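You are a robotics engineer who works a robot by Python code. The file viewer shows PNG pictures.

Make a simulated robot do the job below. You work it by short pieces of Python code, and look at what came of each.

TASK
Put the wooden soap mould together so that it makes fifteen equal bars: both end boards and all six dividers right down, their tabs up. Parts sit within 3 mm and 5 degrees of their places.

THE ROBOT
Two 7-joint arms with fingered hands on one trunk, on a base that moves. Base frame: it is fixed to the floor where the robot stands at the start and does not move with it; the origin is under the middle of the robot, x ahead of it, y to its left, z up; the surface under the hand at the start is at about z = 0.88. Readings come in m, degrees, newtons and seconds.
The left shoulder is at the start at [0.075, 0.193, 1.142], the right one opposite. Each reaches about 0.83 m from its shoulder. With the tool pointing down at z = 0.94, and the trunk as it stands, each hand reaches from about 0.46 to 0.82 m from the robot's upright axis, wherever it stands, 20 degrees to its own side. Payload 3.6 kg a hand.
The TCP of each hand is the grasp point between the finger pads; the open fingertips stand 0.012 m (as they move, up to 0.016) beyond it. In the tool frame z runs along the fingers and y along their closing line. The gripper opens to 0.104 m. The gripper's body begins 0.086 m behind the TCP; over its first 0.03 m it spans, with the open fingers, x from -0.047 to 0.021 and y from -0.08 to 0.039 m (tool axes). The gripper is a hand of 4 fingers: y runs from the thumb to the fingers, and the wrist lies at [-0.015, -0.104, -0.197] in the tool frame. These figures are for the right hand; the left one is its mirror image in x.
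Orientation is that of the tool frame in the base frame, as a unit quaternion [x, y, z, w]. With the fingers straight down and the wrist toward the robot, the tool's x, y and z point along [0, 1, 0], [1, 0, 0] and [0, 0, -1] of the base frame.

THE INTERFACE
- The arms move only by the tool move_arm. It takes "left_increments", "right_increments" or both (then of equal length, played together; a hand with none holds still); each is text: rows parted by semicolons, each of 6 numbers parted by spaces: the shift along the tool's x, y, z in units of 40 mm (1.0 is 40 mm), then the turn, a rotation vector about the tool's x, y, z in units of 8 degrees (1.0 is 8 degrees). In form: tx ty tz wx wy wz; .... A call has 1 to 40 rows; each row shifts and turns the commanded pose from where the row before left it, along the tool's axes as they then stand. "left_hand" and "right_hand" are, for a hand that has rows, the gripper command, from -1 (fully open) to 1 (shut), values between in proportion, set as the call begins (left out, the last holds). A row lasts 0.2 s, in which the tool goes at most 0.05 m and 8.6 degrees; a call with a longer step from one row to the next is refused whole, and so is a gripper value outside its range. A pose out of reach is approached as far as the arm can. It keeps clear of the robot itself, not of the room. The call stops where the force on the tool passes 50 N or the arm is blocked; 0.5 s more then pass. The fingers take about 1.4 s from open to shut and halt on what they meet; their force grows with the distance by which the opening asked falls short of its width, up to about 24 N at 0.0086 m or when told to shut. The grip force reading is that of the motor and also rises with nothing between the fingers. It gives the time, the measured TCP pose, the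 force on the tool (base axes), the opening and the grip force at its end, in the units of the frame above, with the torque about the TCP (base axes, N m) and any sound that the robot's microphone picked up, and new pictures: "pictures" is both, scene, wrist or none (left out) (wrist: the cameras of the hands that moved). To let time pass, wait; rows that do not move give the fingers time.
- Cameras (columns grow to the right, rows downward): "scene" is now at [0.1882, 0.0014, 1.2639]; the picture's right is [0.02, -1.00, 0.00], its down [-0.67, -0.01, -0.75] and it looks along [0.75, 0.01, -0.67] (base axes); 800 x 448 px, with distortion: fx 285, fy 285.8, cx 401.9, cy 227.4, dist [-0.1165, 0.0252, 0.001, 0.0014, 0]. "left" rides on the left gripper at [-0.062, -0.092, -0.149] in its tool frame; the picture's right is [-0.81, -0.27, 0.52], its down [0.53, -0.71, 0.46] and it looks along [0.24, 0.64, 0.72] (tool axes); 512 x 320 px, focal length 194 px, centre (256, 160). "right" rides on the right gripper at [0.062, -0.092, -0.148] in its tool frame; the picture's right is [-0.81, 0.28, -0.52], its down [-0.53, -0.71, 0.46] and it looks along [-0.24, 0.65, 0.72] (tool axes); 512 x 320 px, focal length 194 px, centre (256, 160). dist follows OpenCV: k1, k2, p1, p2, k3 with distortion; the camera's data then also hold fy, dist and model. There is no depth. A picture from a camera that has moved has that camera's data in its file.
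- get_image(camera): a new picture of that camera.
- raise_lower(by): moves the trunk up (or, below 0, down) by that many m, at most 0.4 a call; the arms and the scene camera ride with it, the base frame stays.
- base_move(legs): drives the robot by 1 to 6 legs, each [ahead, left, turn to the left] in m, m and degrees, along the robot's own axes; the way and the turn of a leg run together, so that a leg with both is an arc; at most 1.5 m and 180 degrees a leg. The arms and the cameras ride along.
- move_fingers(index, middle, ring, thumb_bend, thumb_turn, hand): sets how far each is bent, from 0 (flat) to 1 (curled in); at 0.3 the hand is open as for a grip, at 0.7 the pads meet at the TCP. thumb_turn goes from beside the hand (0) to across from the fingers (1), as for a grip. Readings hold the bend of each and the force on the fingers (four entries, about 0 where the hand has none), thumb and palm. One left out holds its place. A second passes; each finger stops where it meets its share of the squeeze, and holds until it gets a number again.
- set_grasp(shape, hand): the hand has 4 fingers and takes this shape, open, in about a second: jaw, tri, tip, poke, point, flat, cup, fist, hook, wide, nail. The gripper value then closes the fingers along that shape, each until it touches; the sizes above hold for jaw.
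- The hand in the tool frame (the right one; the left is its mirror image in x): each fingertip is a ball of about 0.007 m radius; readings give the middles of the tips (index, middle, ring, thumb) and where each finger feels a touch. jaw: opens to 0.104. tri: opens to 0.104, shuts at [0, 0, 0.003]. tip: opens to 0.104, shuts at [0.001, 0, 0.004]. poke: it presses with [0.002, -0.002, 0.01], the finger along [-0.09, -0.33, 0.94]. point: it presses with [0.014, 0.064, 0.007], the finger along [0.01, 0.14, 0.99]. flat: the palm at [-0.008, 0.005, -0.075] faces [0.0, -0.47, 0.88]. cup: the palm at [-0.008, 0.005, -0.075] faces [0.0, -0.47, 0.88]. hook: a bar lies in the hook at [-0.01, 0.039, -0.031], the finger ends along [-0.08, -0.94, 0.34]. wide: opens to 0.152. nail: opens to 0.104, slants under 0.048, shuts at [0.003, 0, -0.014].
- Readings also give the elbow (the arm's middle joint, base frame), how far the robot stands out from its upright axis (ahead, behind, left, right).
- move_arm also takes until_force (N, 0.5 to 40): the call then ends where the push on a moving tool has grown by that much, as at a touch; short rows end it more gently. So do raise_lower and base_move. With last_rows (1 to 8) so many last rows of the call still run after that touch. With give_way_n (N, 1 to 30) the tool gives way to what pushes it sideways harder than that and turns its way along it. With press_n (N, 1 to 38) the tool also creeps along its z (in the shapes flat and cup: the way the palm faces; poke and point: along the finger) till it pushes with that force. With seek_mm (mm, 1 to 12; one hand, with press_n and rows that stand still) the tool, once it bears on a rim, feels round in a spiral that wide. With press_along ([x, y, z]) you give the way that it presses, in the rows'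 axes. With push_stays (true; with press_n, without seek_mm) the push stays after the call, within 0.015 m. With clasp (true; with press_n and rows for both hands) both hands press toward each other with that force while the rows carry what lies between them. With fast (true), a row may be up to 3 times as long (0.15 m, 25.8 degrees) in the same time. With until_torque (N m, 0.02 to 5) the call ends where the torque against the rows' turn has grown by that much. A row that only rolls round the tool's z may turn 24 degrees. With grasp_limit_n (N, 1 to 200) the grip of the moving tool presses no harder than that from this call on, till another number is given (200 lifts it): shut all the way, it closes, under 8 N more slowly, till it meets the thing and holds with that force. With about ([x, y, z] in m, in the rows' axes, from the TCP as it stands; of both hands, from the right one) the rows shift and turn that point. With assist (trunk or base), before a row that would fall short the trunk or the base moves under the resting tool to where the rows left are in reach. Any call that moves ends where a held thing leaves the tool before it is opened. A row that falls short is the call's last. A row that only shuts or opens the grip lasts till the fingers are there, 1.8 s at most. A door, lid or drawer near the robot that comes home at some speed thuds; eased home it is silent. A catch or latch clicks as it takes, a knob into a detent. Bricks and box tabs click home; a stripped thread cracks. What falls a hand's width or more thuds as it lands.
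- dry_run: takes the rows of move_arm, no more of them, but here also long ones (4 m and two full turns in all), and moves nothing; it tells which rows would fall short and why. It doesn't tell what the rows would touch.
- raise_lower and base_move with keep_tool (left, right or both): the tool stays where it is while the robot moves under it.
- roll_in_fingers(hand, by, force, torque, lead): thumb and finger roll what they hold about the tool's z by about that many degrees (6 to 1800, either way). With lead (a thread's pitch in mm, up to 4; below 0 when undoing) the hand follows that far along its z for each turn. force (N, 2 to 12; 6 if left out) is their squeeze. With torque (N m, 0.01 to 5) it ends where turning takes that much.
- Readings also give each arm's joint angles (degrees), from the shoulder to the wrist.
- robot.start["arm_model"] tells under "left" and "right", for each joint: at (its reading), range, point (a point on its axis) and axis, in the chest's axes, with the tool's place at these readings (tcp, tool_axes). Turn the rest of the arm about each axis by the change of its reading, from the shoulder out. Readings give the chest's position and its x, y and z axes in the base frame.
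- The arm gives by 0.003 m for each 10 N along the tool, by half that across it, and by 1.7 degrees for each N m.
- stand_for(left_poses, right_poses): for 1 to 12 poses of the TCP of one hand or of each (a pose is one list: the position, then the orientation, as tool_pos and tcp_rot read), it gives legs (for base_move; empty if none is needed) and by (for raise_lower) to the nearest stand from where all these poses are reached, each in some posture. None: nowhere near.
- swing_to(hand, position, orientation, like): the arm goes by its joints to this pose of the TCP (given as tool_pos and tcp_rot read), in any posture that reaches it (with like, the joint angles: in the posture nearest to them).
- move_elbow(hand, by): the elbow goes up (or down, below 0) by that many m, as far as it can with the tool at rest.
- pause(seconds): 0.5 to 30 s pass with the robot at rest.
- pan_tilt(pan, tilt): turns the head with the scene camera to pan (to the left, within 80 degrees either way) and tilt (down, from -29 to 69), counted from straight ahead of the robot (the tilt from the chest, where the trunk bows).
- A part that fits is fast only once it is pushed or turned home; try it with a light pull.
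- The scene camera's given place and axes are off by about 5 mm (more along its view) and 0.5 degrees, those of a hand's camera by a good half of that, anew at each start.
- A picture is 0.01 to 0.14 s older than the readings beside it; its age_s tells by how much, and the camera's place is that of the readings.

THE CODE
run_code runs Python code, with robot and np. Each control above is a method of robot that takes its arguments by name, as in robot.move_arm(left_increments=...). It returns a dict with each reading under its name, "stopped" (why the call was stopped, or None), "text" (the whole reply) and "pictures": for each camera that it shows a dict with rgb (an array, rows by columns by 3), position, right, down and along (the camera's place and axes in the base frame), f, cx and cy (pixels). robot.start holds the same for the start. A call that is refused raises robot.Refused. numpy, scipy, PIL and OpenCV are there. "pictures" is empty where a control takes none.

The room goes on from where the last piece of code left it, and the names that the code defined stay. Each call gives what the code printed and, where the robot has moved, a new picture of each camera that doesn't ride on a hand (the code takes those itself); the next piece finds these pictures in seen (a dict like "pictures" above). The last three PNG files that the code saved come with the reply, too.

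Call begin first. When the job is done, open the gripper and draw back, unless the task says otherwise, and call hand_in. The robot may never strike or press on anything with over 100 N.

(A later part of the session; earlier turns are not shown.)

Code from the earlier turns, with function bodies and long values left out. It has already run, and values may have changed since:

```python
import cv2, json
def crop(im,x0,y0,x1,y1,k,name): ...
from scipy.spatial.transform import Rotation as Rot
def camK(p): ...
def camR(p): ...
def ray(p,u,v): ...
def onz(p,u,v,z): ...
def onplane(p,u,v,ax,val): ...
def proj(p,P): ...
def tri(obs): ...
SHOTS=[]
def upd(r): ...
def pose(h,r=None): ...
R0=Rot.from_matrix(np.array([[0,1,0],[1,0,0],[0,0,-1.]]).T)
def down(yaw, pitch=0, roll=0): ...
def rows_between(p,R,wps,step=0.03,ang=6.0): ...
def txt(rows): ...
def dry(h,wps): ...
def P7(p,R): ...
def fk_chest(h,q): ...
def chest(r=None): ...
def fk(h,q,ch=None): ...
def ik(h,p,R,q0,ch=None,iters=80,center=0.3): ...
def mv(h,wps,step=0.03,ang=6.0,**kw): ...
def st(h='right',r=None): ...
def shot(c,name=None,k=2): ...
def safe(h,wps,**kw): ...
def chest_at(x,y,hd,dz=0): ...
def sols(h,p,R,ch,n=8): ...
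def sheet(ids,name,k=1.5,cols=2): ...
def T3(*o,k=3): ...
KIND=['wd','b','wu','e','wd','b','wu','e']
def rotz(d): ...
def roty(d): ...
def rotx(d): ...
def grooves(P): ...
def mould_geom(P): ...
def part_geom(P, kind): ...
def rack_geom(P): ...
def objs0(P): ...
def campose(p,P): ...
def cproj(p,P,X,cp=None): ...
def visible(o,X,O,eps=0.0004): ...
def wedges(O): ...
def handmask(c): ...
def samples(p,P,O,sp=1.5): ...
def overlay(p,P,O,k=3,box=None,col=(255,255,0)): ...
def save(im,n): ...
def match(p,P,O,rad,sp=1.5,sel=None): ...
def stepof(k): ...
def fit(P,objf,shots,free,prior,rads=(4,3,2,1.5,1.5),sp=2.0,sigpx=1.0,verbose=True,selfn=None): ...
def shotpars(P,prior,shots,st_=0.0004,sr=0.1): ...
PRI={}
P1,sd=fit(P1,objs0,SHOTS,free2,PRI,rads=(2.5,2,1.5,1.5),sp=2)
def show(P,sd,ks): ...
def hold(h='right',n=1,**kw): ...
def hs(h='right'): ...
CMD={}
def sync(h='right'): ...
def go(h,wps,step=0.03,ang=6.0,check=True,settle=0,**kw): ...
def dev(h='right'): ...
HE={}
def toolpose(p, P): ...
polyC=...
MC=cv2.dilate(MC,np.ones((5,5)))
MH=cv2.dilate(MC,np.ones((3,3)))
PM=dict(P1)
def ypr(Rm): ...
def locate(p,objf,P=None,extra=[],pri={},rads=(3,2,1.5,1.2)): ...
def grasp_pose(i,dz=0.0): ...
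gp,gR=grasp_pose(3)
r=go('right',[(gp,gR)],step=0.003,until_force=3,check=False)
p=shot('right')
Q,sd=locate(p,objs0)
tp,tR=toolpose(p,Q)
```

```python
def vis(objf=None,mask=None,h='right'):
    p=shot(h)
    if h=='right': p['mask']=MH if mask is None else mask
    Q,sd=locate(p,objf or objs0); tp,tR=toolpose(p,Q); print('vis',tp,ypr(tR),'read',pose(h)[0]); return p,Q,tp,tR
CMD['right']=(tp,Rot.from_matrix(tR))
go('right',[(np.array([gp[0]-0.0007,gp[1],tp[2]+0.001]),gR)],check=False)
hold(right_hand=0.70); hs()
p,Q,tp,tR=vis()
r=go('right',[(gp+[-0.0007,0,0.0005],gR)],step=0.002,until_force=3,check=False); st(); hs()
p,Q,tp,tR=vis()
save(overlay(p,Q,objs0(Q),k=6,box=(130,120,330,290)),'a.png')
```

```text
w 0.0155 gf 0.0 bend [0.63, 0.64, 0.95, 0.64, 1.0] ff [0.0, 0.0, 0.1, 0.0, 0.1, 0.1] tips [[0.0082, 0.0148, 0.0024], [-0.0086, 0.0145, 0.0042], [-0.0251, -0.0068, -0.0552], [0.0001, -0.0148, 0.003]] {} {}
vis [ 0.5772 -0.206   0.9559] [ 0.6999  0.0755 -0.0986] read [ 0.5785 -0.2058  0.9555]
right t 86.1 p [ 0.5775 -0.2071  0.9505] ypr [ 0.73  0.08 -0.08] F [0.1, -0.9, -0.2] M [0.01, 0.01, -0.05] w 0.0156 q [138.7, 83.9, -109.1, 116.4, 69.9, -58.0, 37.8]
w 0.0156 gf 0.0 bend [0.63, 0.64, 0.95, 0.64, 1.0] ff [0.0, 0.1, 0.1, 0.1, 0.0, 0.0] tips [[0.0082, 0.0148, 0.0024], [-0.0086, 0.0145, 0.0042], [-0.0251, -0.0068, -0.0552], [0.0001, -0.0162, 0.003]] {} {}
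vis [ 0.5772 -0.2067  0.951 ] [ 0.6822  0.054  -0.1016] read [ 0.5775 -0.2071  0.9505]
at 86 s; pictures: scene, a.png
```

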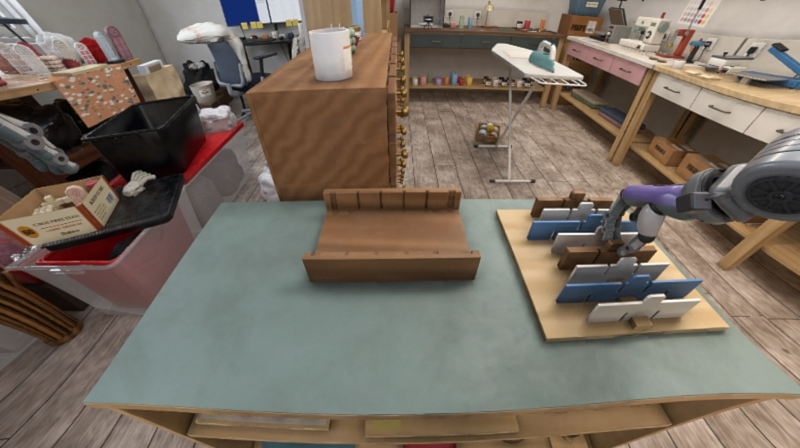

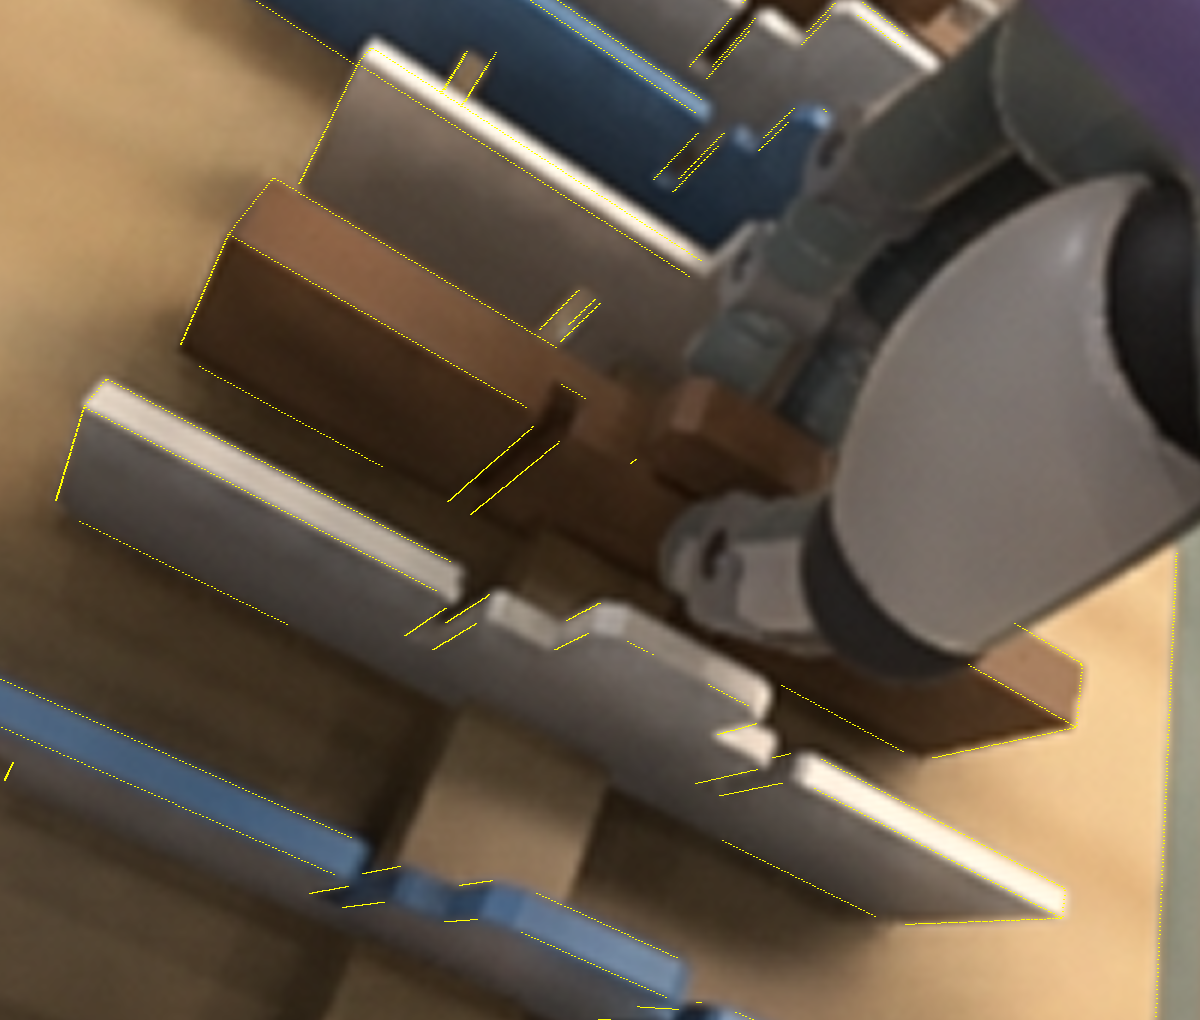

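```python
def rel(d,h='right',dR=None,**kw):
    p,R=CMD[h]; kw.setdefault('check',False); return go(h,[(p+np.array(d,float),R if dR is None else dR*R)],**kw)
rel([0.0006,0,0])
hold(right_hand=1.0,grasp_limit_n=15); hold(n=2); st(); hs()
rel([0,0,0.02],step=0.004,until_force=8); st(); hs()
rel([0,0,0.06],step=0.01); st(); hs()
p=shot('right','a.png',3); p['mask']=MH
```

```text
right t 88.5 p [ 0.5794 -0.2065  0.9504] ypr [ 0.81  0.08 -0.08] F [0.9, -0.6, -0.1] M [-0.03, 0.0, -0.03] w 0.0071 q [138.6, 83.7, -109.1, 116.2, 69.8, -57.9, 37.8]
w 0.0071 gf 14.9 bend [0.68, 0.68, 1.0, 0.68, 1.0] ff [7.4, 6.0, 0.0, 0.0, 13.1, 0.0] tips [[0.0093, 0.0099, 0.0036], [-0.0091, 0.0097, 0.0031], [-0.0252, -0.0052, -0.0625], [-0.0006, -0.01, 0.0026]] {'right_touch': [[0.0089, 0.0046, 0.0045], [-0.0085, 0.0056, 0.003], None, [-0.0001, -0.005, 0.0023]]} {}
right t 90.0 p [ 0.5784 -0.2066  0.9702] ypr [ 0.81  0.16 -0.16] F [0.0, 0.3, -0.7] M [-0.04, -0.02, 0.0] w 0.007 q [140.1, 83.8, -106.9, 116.1, 72.3, -60.9, 36.4]
w 0.007 gf 15.2 bend [0.68, 0.68, 1.0, 0.68, 1.0] ff [7.0, 6.1, 0.0, 0.1, 13.4, 0.0] tips [[0.0093, 0.0099, 0.0036], [-0.0091, 0.0097, 0.0031], [-0.0244, -0.0044, -0.0652], [-0.0006, -0.01, 0.0026]] {'right_touch': [[0.0094, 0.0048, 0.0037], [-0.0086, 0.0063, 0.0027], None, [0.0009, -0.0057, 0.002]]} {}
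right t 91.6 p [ 0.5784 -0.2045  1.0311] ypr [ 0.81  0.16 -0.  ] F [-0.8, -0.3, -1.5] M [0.02, -0.02, -0.03] w 0.0066 q [144.2, 82.2, -100.3, 113.9, 79.0, -69.7, 33.1]
w 0.0066 gf 15.0 bend [0.68, 0.68, 1.0, 0.68, 1.0] ff [7.2, 5.8, 0.0, 0.0, 12.9, 0.0] tips [[0.0079, 0.01, 0.0042], [-0.0091, 0.0097, 0.0031], [-0.0248, -0.0038, -0.066], [-0.0008, -0.0098, 0.0039]] {'right_touch': [[0.0073, 0.0055, 0.0037], [-0.0082, 0.0056, 0.0031], None, [-0.0002, -0.0048, 0.0034]]} {}
at 92 s; pictures: scene, a.png
```

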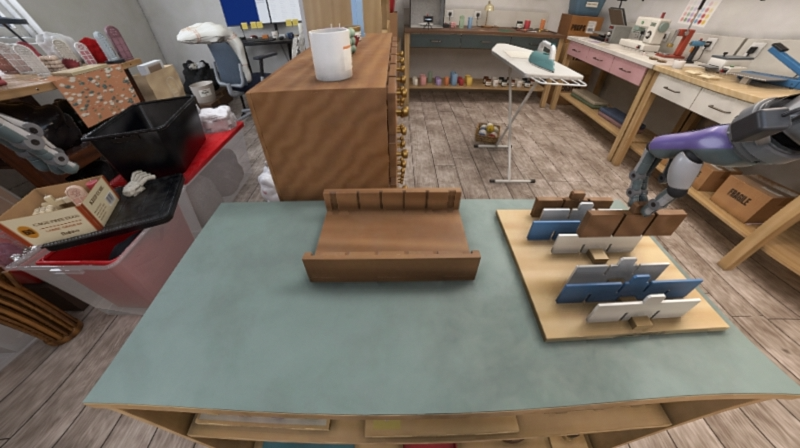

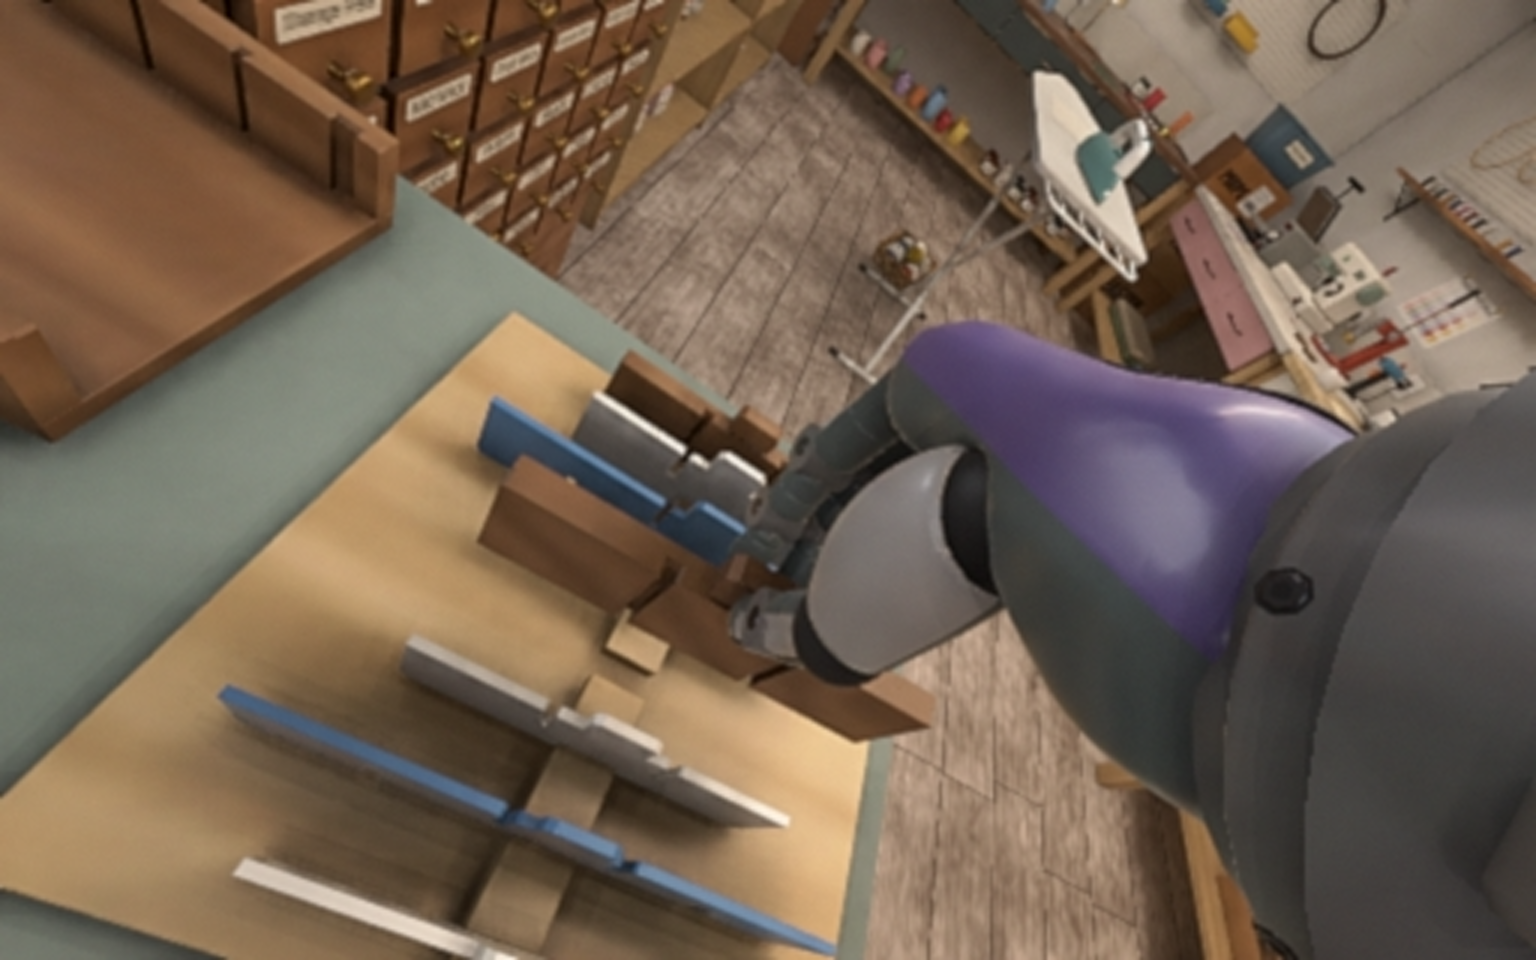

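```python
INRACK=set(range(8))-{3}
PLACED={}   # i -> (x,y,yaw) in the mould frame
HELD={'i':3,'t':np.array([0,0,0.058]),'R':R0.as_matrix()}
def mouldT(P): return rotz(P['mth']),np.array([P['mx'],P['my'],0])
def slot_pose(P,x,y,yaw,dz=0):
    Rm,t=mouldT(P); return Rm@rotz(yaw),t+Rm@np.array([x,y,P['fz']+dz])
def objsW(P):
    O=[('mould',*mouldT(P),*mould_geom(P)),('rack',rotz(P['rth']),np.array([P['rx'],P['ry'],0]),*rack_geom(P))]
    for i in sorted(INRACK): O.append((f'p{i}',rotz(P[f'th{i}'])@roty(P[f'ln{i}']),np.array([P[f'x{i}'],P[f'y{i}'],P['rz']]),*part_geom(P,KIND[i])))
    for i,(x,y,yw) in PLACED.items():
        R,t=slot_pose(P,x+P.get(f'qx{i}',0),y+P.get(f'qy{i}',0),yw+P.get(f'a_q{i}',0),P.get(f'qz{i}',0))
        O.append((f'p{i}',R@rotx(P.get(f'a_t{i}',0))@roty(P.get(f'a_l{i}',0)),t,*part_geom(P,KIND[i])))
    return O
def heldT(P):
    R=HELD['R0']@Rot.from_rotvec(np.radians([P['a_x'],P['a_y'],P['a_z']])).as_matrix()
    g=np.array([0,0,0.054]); c=HELD['t0']+HELD['R0']@(g+np.array([P['hx'],P['hy'],P['hz']]))
    return R,c-R@g
def objsH(P): return objsW(P)+[('held',*heldT(P),*part_geom(P,KIND[HELD['i']]))]
HK=['hx','hy','hz','a_x','a_y','a_z']
def measure(cams=('right',),rads=(4,3,2,1.5,1.2,1.2),mouldfree=False,first=False,shots=None):
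    ps=shots or [shot(c) for c in cams]; p=ps[0]; p['mask']=MC
    P=dict(PM); pr=dict(PRI); ks=shotpars(P,pr,ps,0.0007,0.25)
    for k in HK: P[k]=0.0
    tp,tR=toolpose(p,P); HELD['R0']=tR@HELD['R']; HELD['t0']=tp+tR@HELD['t']
    for k in HK: pr[k]=(0,0.0015 if k[0]=='h' else 2.0)
    ex=[]
    if mouldfree:
        ex=['mx','my','mth']; pr.update(mx=(P['mx'],0.003),my=(P['my'],0.003),mth=(P['mth'],2))
    P,sd=fit(P,objsH,ps,ks+HK+ex,pr,rads=rads,sp=1.5,verbose=False)
    tp,tR=toolpose(p,P); R,t=heldT(P)
    HELD['R']=tR.T@R; HELD['t']=tR.T@(t-tp); HELD['tool']=(tp,tR); HELD['part']=(t,R); HELD['P']=P; HELD['ps']=ps
    print('in hand mm',np.round(HELD['t']*1000,1),'rot(tilt,lean,yaw)',np.round(np.degrees(Rot.from_matrix(R0.as_matrix().T@HELD['R']).as_rotvec()),2),'sd',np.round([sd[k]*(1000 if k[0]=='h' else 1) for k in HK],2),'tool-read',np.round((tp-pose('right')[0])*1000,1))
    if mouldfree: show(P,sd,ex)
    return P,ps
def tool_for(R,t):
    tR=R@HELD['R'].T; return t-tR@HELD['t'],Rot.from_matrix(tR)
def err(slot):
    Rs,ts=slot_pose(HELD['P'],*slot); t,R=HELD['part']; L=PM['L'+KIND[HELD['i']][0]]
    e=Rs.T@(t-ts); a=np.degrees(Rot.from_matrix(Rs.T@R).as_rotvec())
    ends=[np.round(Rs.T@(t+R@[0,sg*L,0]-ts)*1000-[0,sg*L*1000,0],1) for sg in(1,-1)]
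    print('ERR across,along,height',np.round(e*1000,2),'tilt,lean,yaw',np.round(a,2),'ends',*ends); return e,a
P,ps=measure(('right','scene'))
save(overlay(ps[0],P,objsH(P),k=6,box=(130,120,330,290)),'a.png')
```

```text
in hand mm [-0.3 -0.3 57.1] rot(tilt,lean,yaw) [-0.   -0.35  0.65] sd [0.24 0.21 0.3  0.21 0.29 0.12] tool-read [-0.1 -2.3 -0.8]
at 92 s; pictures: a.png
```

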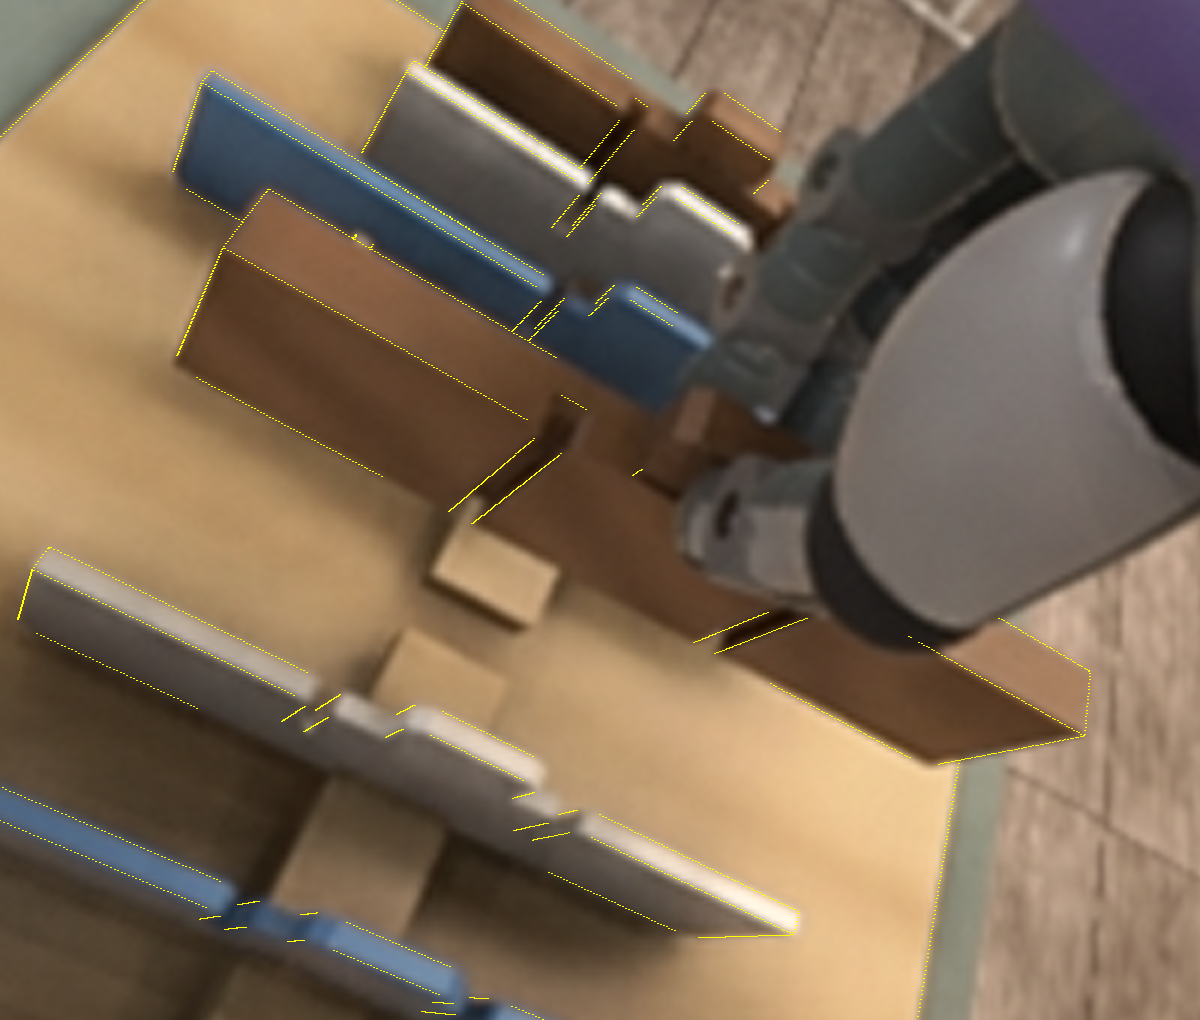

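```python
WALL=PM['mz']-PM['fz']
slot=(0,-0.1192,-90)
tp,tR=tool_for(*slot_pose(PM,*slot,dz=WALL+0.012)); print(tp)
go('right',[([0.62,-0.08,1.04],down(-40)),([tp[0],tp[1],1.04],tR)],step=0.02,ang=5)
go('right',[(tp,tR)],step=0.008); st(); hs()
P,ps=measure(('right','scene')); err(slot)
save(overlay(ps[0],P,objsH(P),k=6,box=(110,120,330,290)),'a.png')
save(overlay(ps[1],P,objsH(P),k=6,box=(380,140,540,290)),'b.png')
```

```text
[0.6541 0.0466 1.0095]
right t 97.0 p [0.6549 0.0472 1.0079] ypr [-89.54   0.23   0.23] F [0.2, -0.5, -1.1] M [0.02, -0.07, 0.01] w 0.0065 q [142.5, 8.3, -116.2, 69.7, 97.2, -107.7, 141.3]
w 0.0065 gf 14.9 bend [0.68, 0.68, 1.0, 0.68, 1.0] ff [7.1, 5.8, 0.0, 0.0, 12.9, 0.1] tips [[0.0079, 0.01, 0.0042], [-0.0091, 0.0097, 0.0031], [-0.0248, -0.0038, -0.066], [-0.0008, -0.0098, 0.0039]] {'right_touch': [[0.008, 0.0048, 0.0036], [-0.0091, 0.0053, 0.0029], None, [0.0001, -0.0045, 0.0034]]} {}
in hand mm [-0.2 -0.6 57.2] rot(tilt,lean,yaw) [ 0.03 -0.3   0.61] sd [0.27 0.22 0.44 0.3  0.3  0.15] tool-read [ 0.5 -1.5  1.2]
ERR across,along,height [ 0.69  1.09 56.85] tilt,lean,yaw [-0.34 -0.05 -0.17] ends [ 0.9  1.1 56.4] [ 0.4  1.1 57.4]
at 97 s; pictures: scene, a.png, b.png
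```

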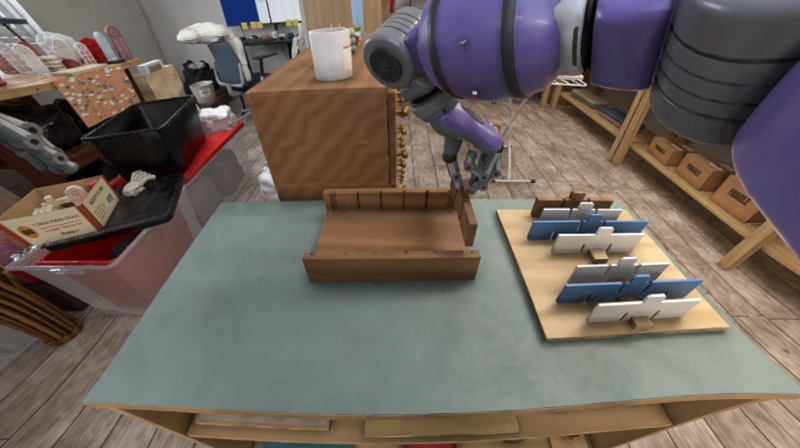

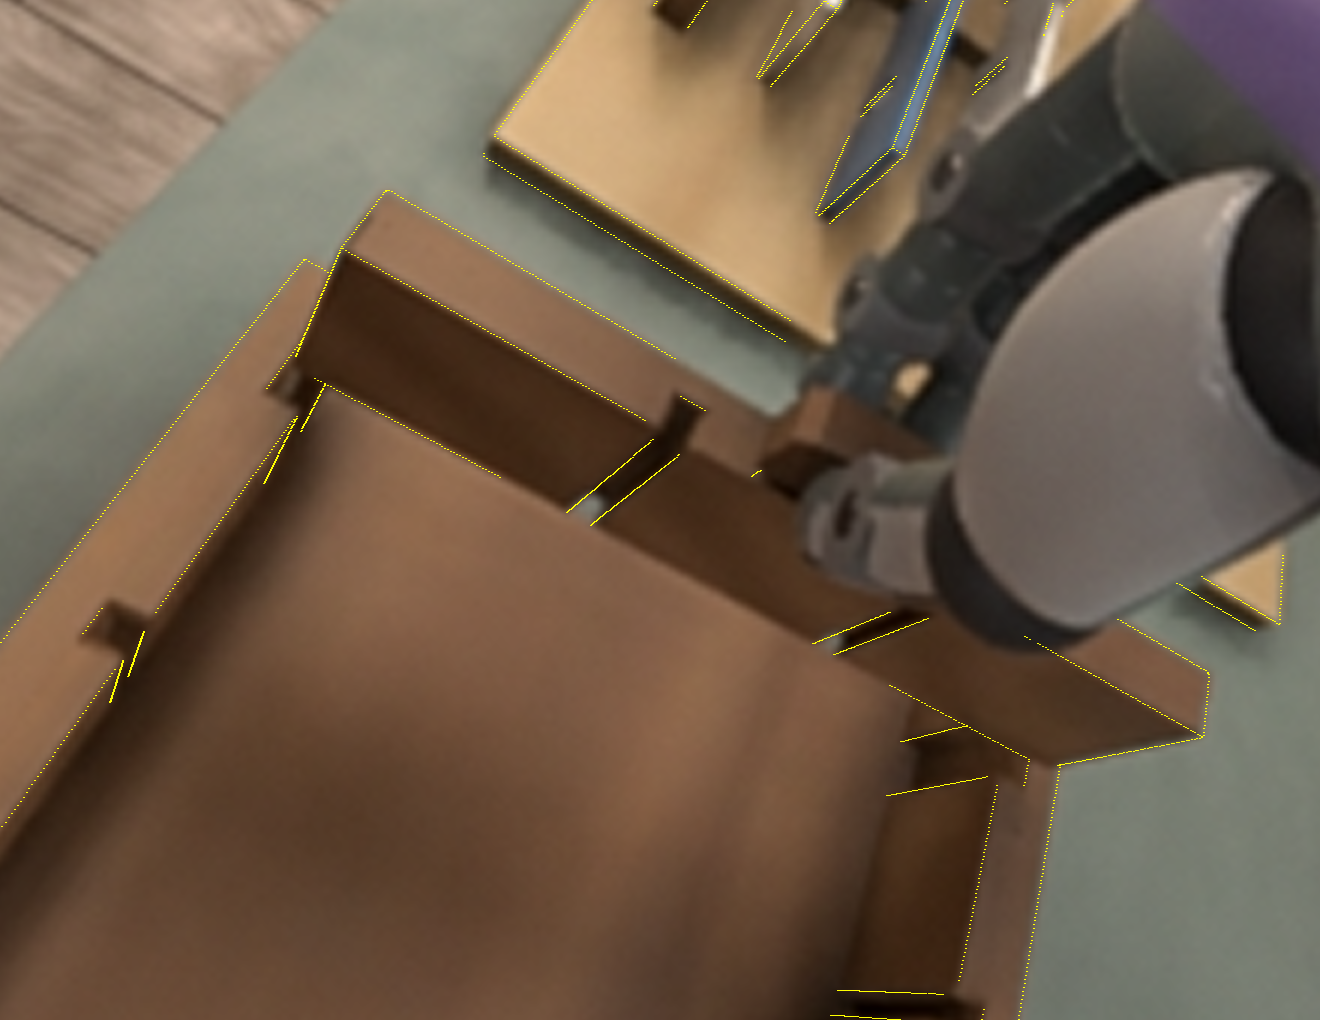

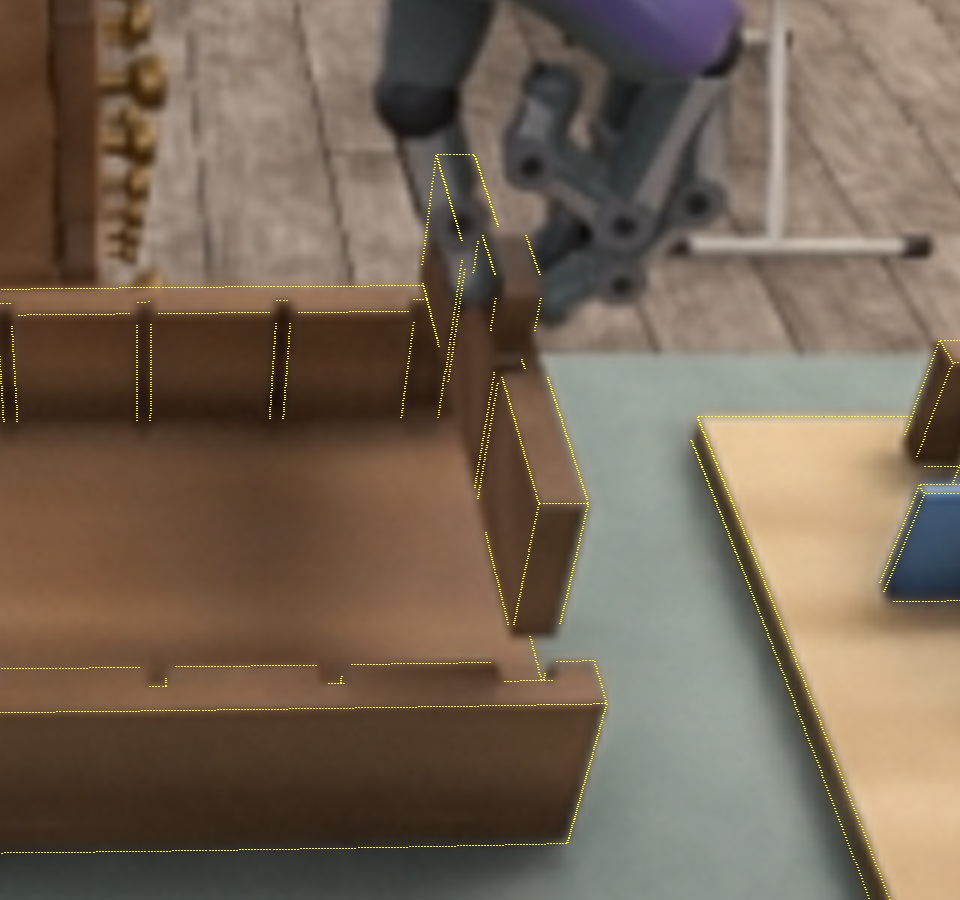

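```python
def servo(slot,dz,step=0.003,gain=1.0,**kw):
    CMD['right']=(HELD['tool'][0],Rot.from_matrix(HELD['tool'][1]))
    tp,tR=tool_for(*slot_pose(HELD['P'],*slot,dz=dz))
    p,R=CMD['right']
    tp=np.r_[p[:2]+gain*(tp[:2]-p[:2]),tp[2]]; tR=R*Rot.from_rotvec(gain*(R.inv()*tR).as_rotvec())
    return go('right',[(tp,tR)],step=step,check=False,**kw)
servo(slot,WALL+0.003)
P,ps=measure(('right','scene'),rads=(2,1.5,1.2,1.2)); err(slot); st()
```

```text
in hand mm [-0.2 -0.6 57.1] rot(tilt,lean,yaw) [ 0.   -0.24  0.62] sd [0.28 0.23 0.47 0.33 0.3  0.16] tool-read [ 1.  -0.9  0.8]
ERR across,along,height [-0.26  0.76 48.94] tilt,lean,yaw [ 0.22  0.15 -0.14] ends [-0.1  0.8 49.3] [-0.5  0.8 48.6]
right t 98.0 p [0.6535 0.0474 1.0003] ypr [-89.54  -0.11   0.34] F [0.0, -0.8, -0.7] M [0.0, -0.01, -0.01] w 0.0064 q [142.6, 8.3, -117.4, 71.0, 97.7, -106.1, 142.6]
at 98 s; pictures: scene
```

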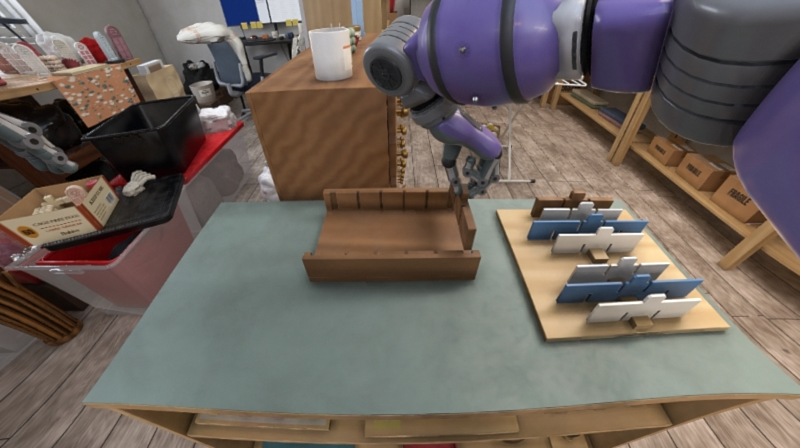

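```python
servo(slot,WALL-0.012,step=0.0015,gain=0.5,until_force=4); st(); hs()
P,ps=measure(('right','scene'),rads=(2,1.5,1.2,1.2),mouldfree=True); err(slot)
save(overlay(ps[0],P,objsH(P),k=6,box=(110,120,330,290)),'a.png')
```

```text
right t 100.5 p [0.6528 0.0477 0.9849] ypr [-89.66  -0.11   0.34] F [-1.0, -0.4, -0.1] M [0.01, -0.01, 0.0] w 0.0063 q [141.1, 8.4, -117.7, 71.7, 96.9, -105.1, 143.8]
w 0.0063 gf 14.9 bend [0.68, 0.68, 1.0, 0.68, 1.0] ff [7.2, 5.7, 0.0, 0.0, 12.8, 0.1] tips [[0.0079, 0.01, 0.0042], [-0.0091, 0.0097, 0.0031], [-0.0248, -0.0038, -0.066], [-0.0008, -0.0098, 0.0039]] {'right_touch': [[0.0076, 0.0048, 0.0044], [-0.0084, 0.005, 0.0032], None, [0.0002, -0.0051, 0.0031]]} {}
in hand mm [ 0.1 -0.1 56.8] rot(tilt,lean,yaw) [ 0.35 -1.12  0.84] sd [0.31 0.26 0.48 0.36 0.3  0.18] tool-read [ 0.5 -0.9  1. ]
mx=651.55(0.24)  my=166.23(0.19)  mth=1.06(0.06)
ERR across,along,height [-0.18  0.   33.99] tilt,lean,yaw [ 0.64 -0.73  0.11] ends [-0.4 -0.  34.9] [-0.   0.  33.1]
at 101 s; pictures: scene, a.png
```

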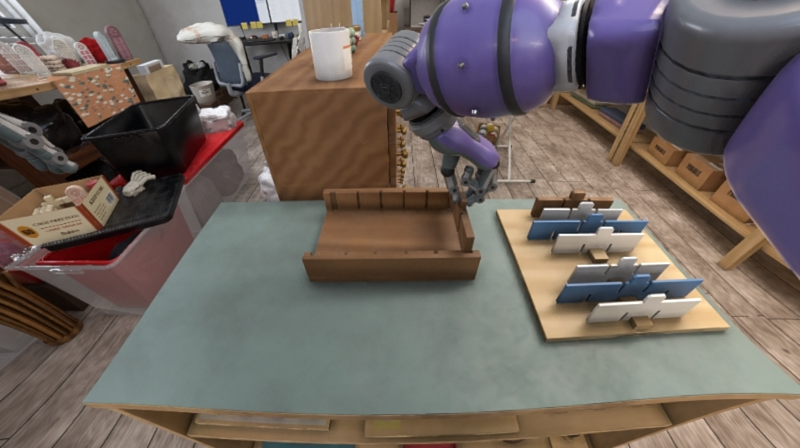

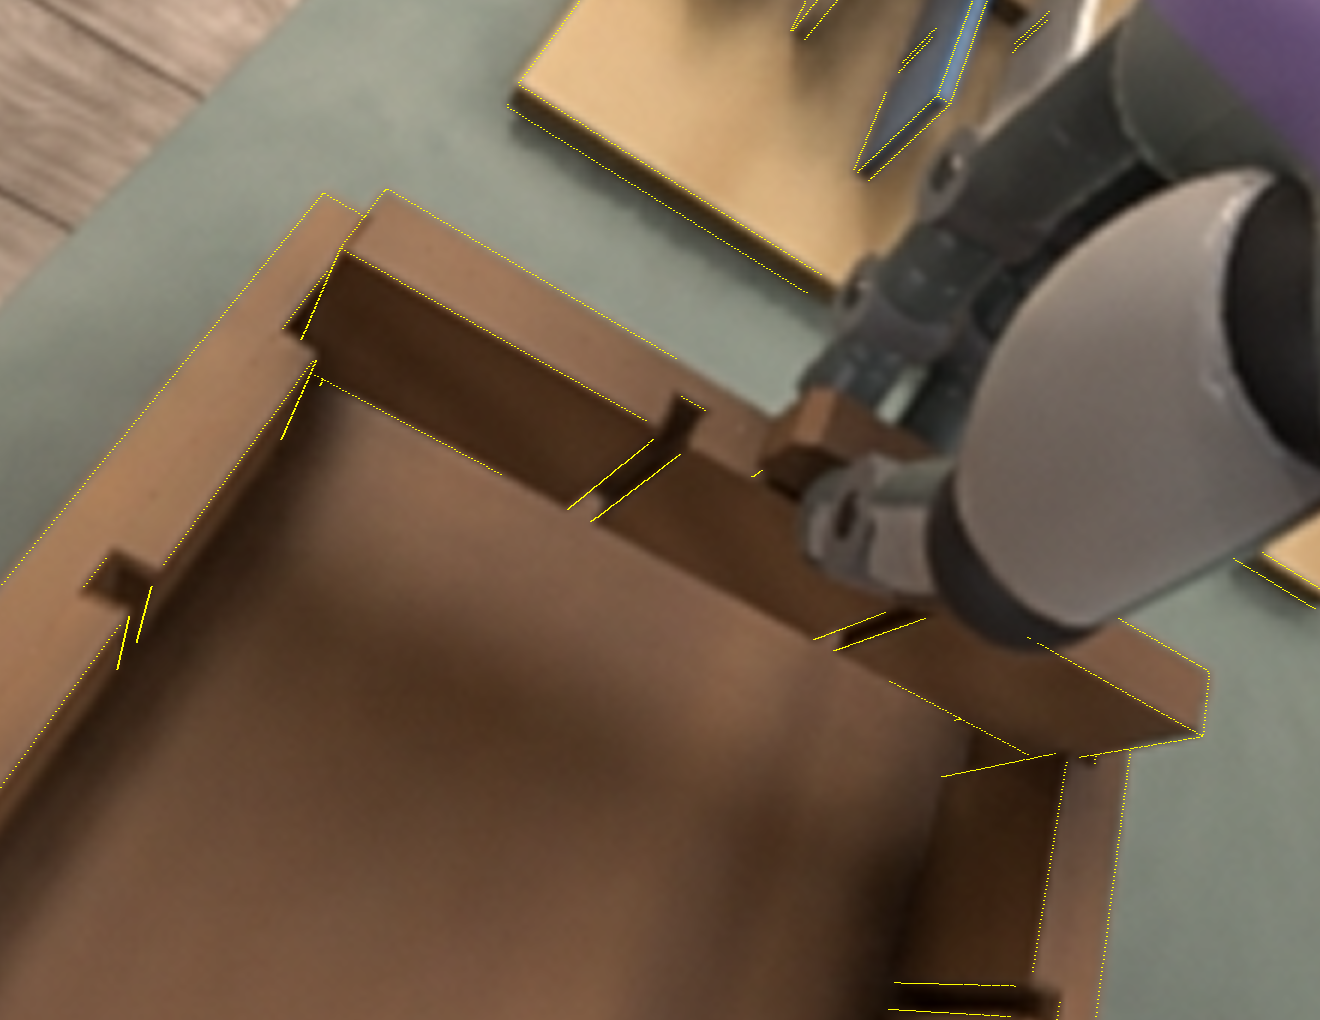

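```python
rel([0,0,-0.029],step=0.003,until_force=5); st()
rel([0,0,-0.009],step=0.001,until_force=4); st(); hs()
P,ps=measure(('right','scene'),rads=(2,1.5,1.2,1.2),mouldfree=True); err(slot)
save(overlay(ps[0],P,objsH(P),k=6,box=(110,120,330,290)),'a.png')
```

```text
right t 102.8 p [0.6542 0.047  0.956 ] ypr [-89.66   0.     0.34] F [0.4, -0.5, -0.8] M [0.0, -0.01, -0.01] w 0.0062 q [138.1, 8.3, -118.3, 72.0, 95.1, -103.2, 145.5]
STOPPED stopped in row 7 (right hand): the force on the tool changed by as much as was asked; the commanded pose now lies on the row's line, as far along as the tool got
right t 104.7 p [0.6528 0.0477 0.9533] ypr [-89.66  -0.11   0.34] F [0.1, 0.3, 0.3] M [-0.02, -0.02, 0.02] w 0.0062 q [137.7, 8.3, -118.3, 72.0, 94.8, -103.0, 145.6]
w 0.0062 gf 15.1 bend [0.68, 0.68, 1.0, 0.68, 1.0] ff [7.1, 6.0, 0.0, 0.0, 13.2, 0.0] tips [[0.0079, 0.01, 0.0042], [-0.0091, 0.0097, 0.0031], [-0.0248, -0.0038, -0.066], [-0.0008, -0.0098, 0.0039]] {'right_touch': [[0.0078, 0.0048, 0.0038], [-0.0088, 0.0039, 0.0032], None, [-0.0005, -0.0048, 0.0035]]} {}
in hand mm [-0.6 -0.1 57.2] rot(tilt,lean,yaw) [-0.19 -0.9   0.74] sd [0.35 0.31 0.6  0.49 0.57 0.26] tool-read [ 1.1 -1.1 -0.6]
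mx=651.58(0.24)  my=166.22(0.19)  mth=1.05(0.05)
ERR across,along,height [ 0.03 -0.17  0.45] tilt,lean,yaw [ 0.06 -0.57  0.01] ends [ 0.  -0.2  0.5] [ 0.1 -0.2  0.4]
at 105 s; pictures: scene, a.png
```

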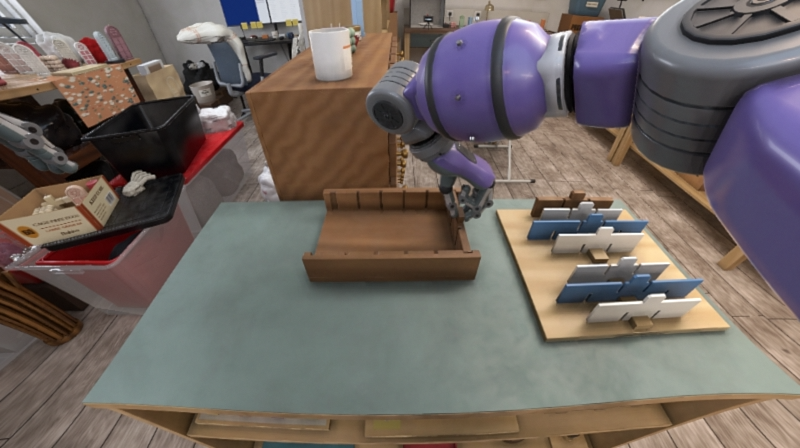

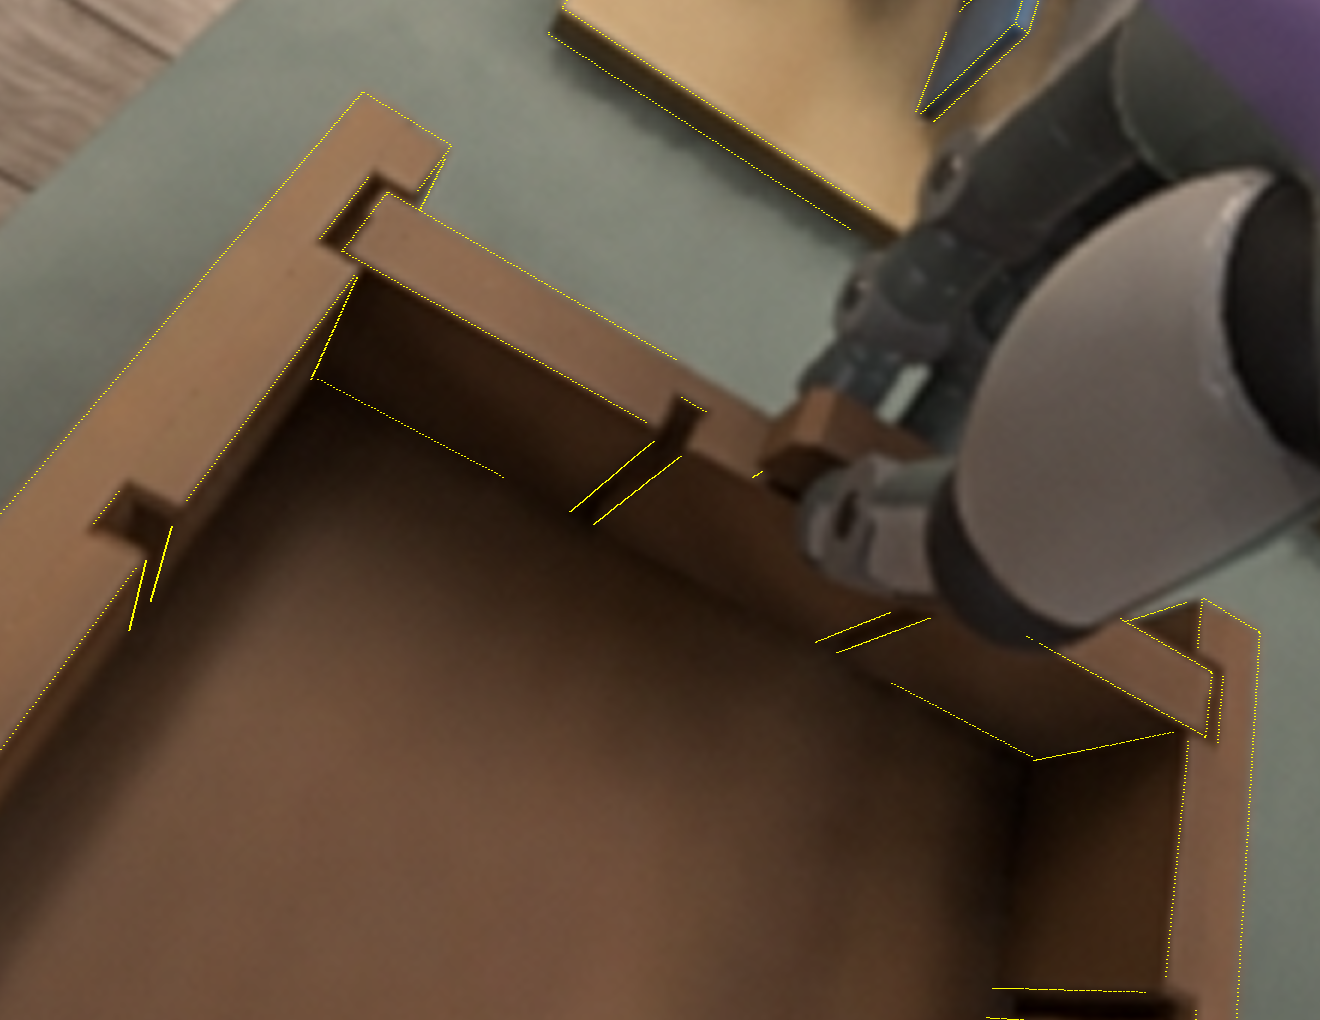

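```python
def release(slot,g=0.6):
    hold(right_hand=g); hs(); PLACED[HELD['i']]=slot
    sync('right'); rel([0,0,0.03],step=0.005); rel([0,0,0.04],step=0.015)
release(slot)
def prepick(i,g,via=()):
    gp,gR=grasp_pose(i)
    go('right',list(via)+[(gp+[0,0,0.07],gR)],right_hand=g)
    go('right',[(gp+[-0.0005,0,0.03],gR)],step=0.01)
    p,Q,tp,tR=vis(objsW); print('target',gp)
    CMD['right']=(tp,Rot.from_matrix(tR))
    go('right',[(gp+[-0.0005,0,0.019],gR)],step=0.004,check=False)
    p,Q,tp,tR=vis(objsW); hs()
    return gp,gR,p,Q,tp,tR
gp,gR,p,Q,tp,tR=prepick(7,0.68,via=[([0.65,-0.08,1.03],down(-40))])
save(overlay(p,Q,objsW(Q)),'a.png')
```

```text
w 0.0214 gf 0.0 bend [0.62, 0.63, 0.95, 0.62, 1.0] ff [0.1, 0.0, 0.0, 0.0, 0.0, 0.0] tips [[0.0076, 0.0171, 0.004], [-0.0087, 0.0174, 0.0032], [-0.0254, -0.0066, -0.0558], [-0.0008, -0.0177, 0.002]] {} {}
vis [ 0.7199 -0.2042  0.98  ] [ 0.9027  0.1604 -0.2069] read [ 0.72   -0.2041  0.9795]
target [ 0.719  -0.2042  0.9504]
vis [ 0.7177 -0.2042  0.9692] [ 0.9087  0.2108 -0.0709] read [ 0.717  -0.2044  0.969 ]
w 0.0158 gf 0.0 bend [0.64, 0.64, 0.95, 0.64, 1.0] ff [0.0, 0.1, 0.0, 0.1, 0.1, 0.0] tips [[0.0088, 0.0141, 0.0035], [-0.0093, 0.0147, 0.0041], [-0.0256, -0.0066, -0.0553], [-0.0005, -0.0163, 0.0031]] {} {}
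at 115 s; pictures: scene, a.png
```

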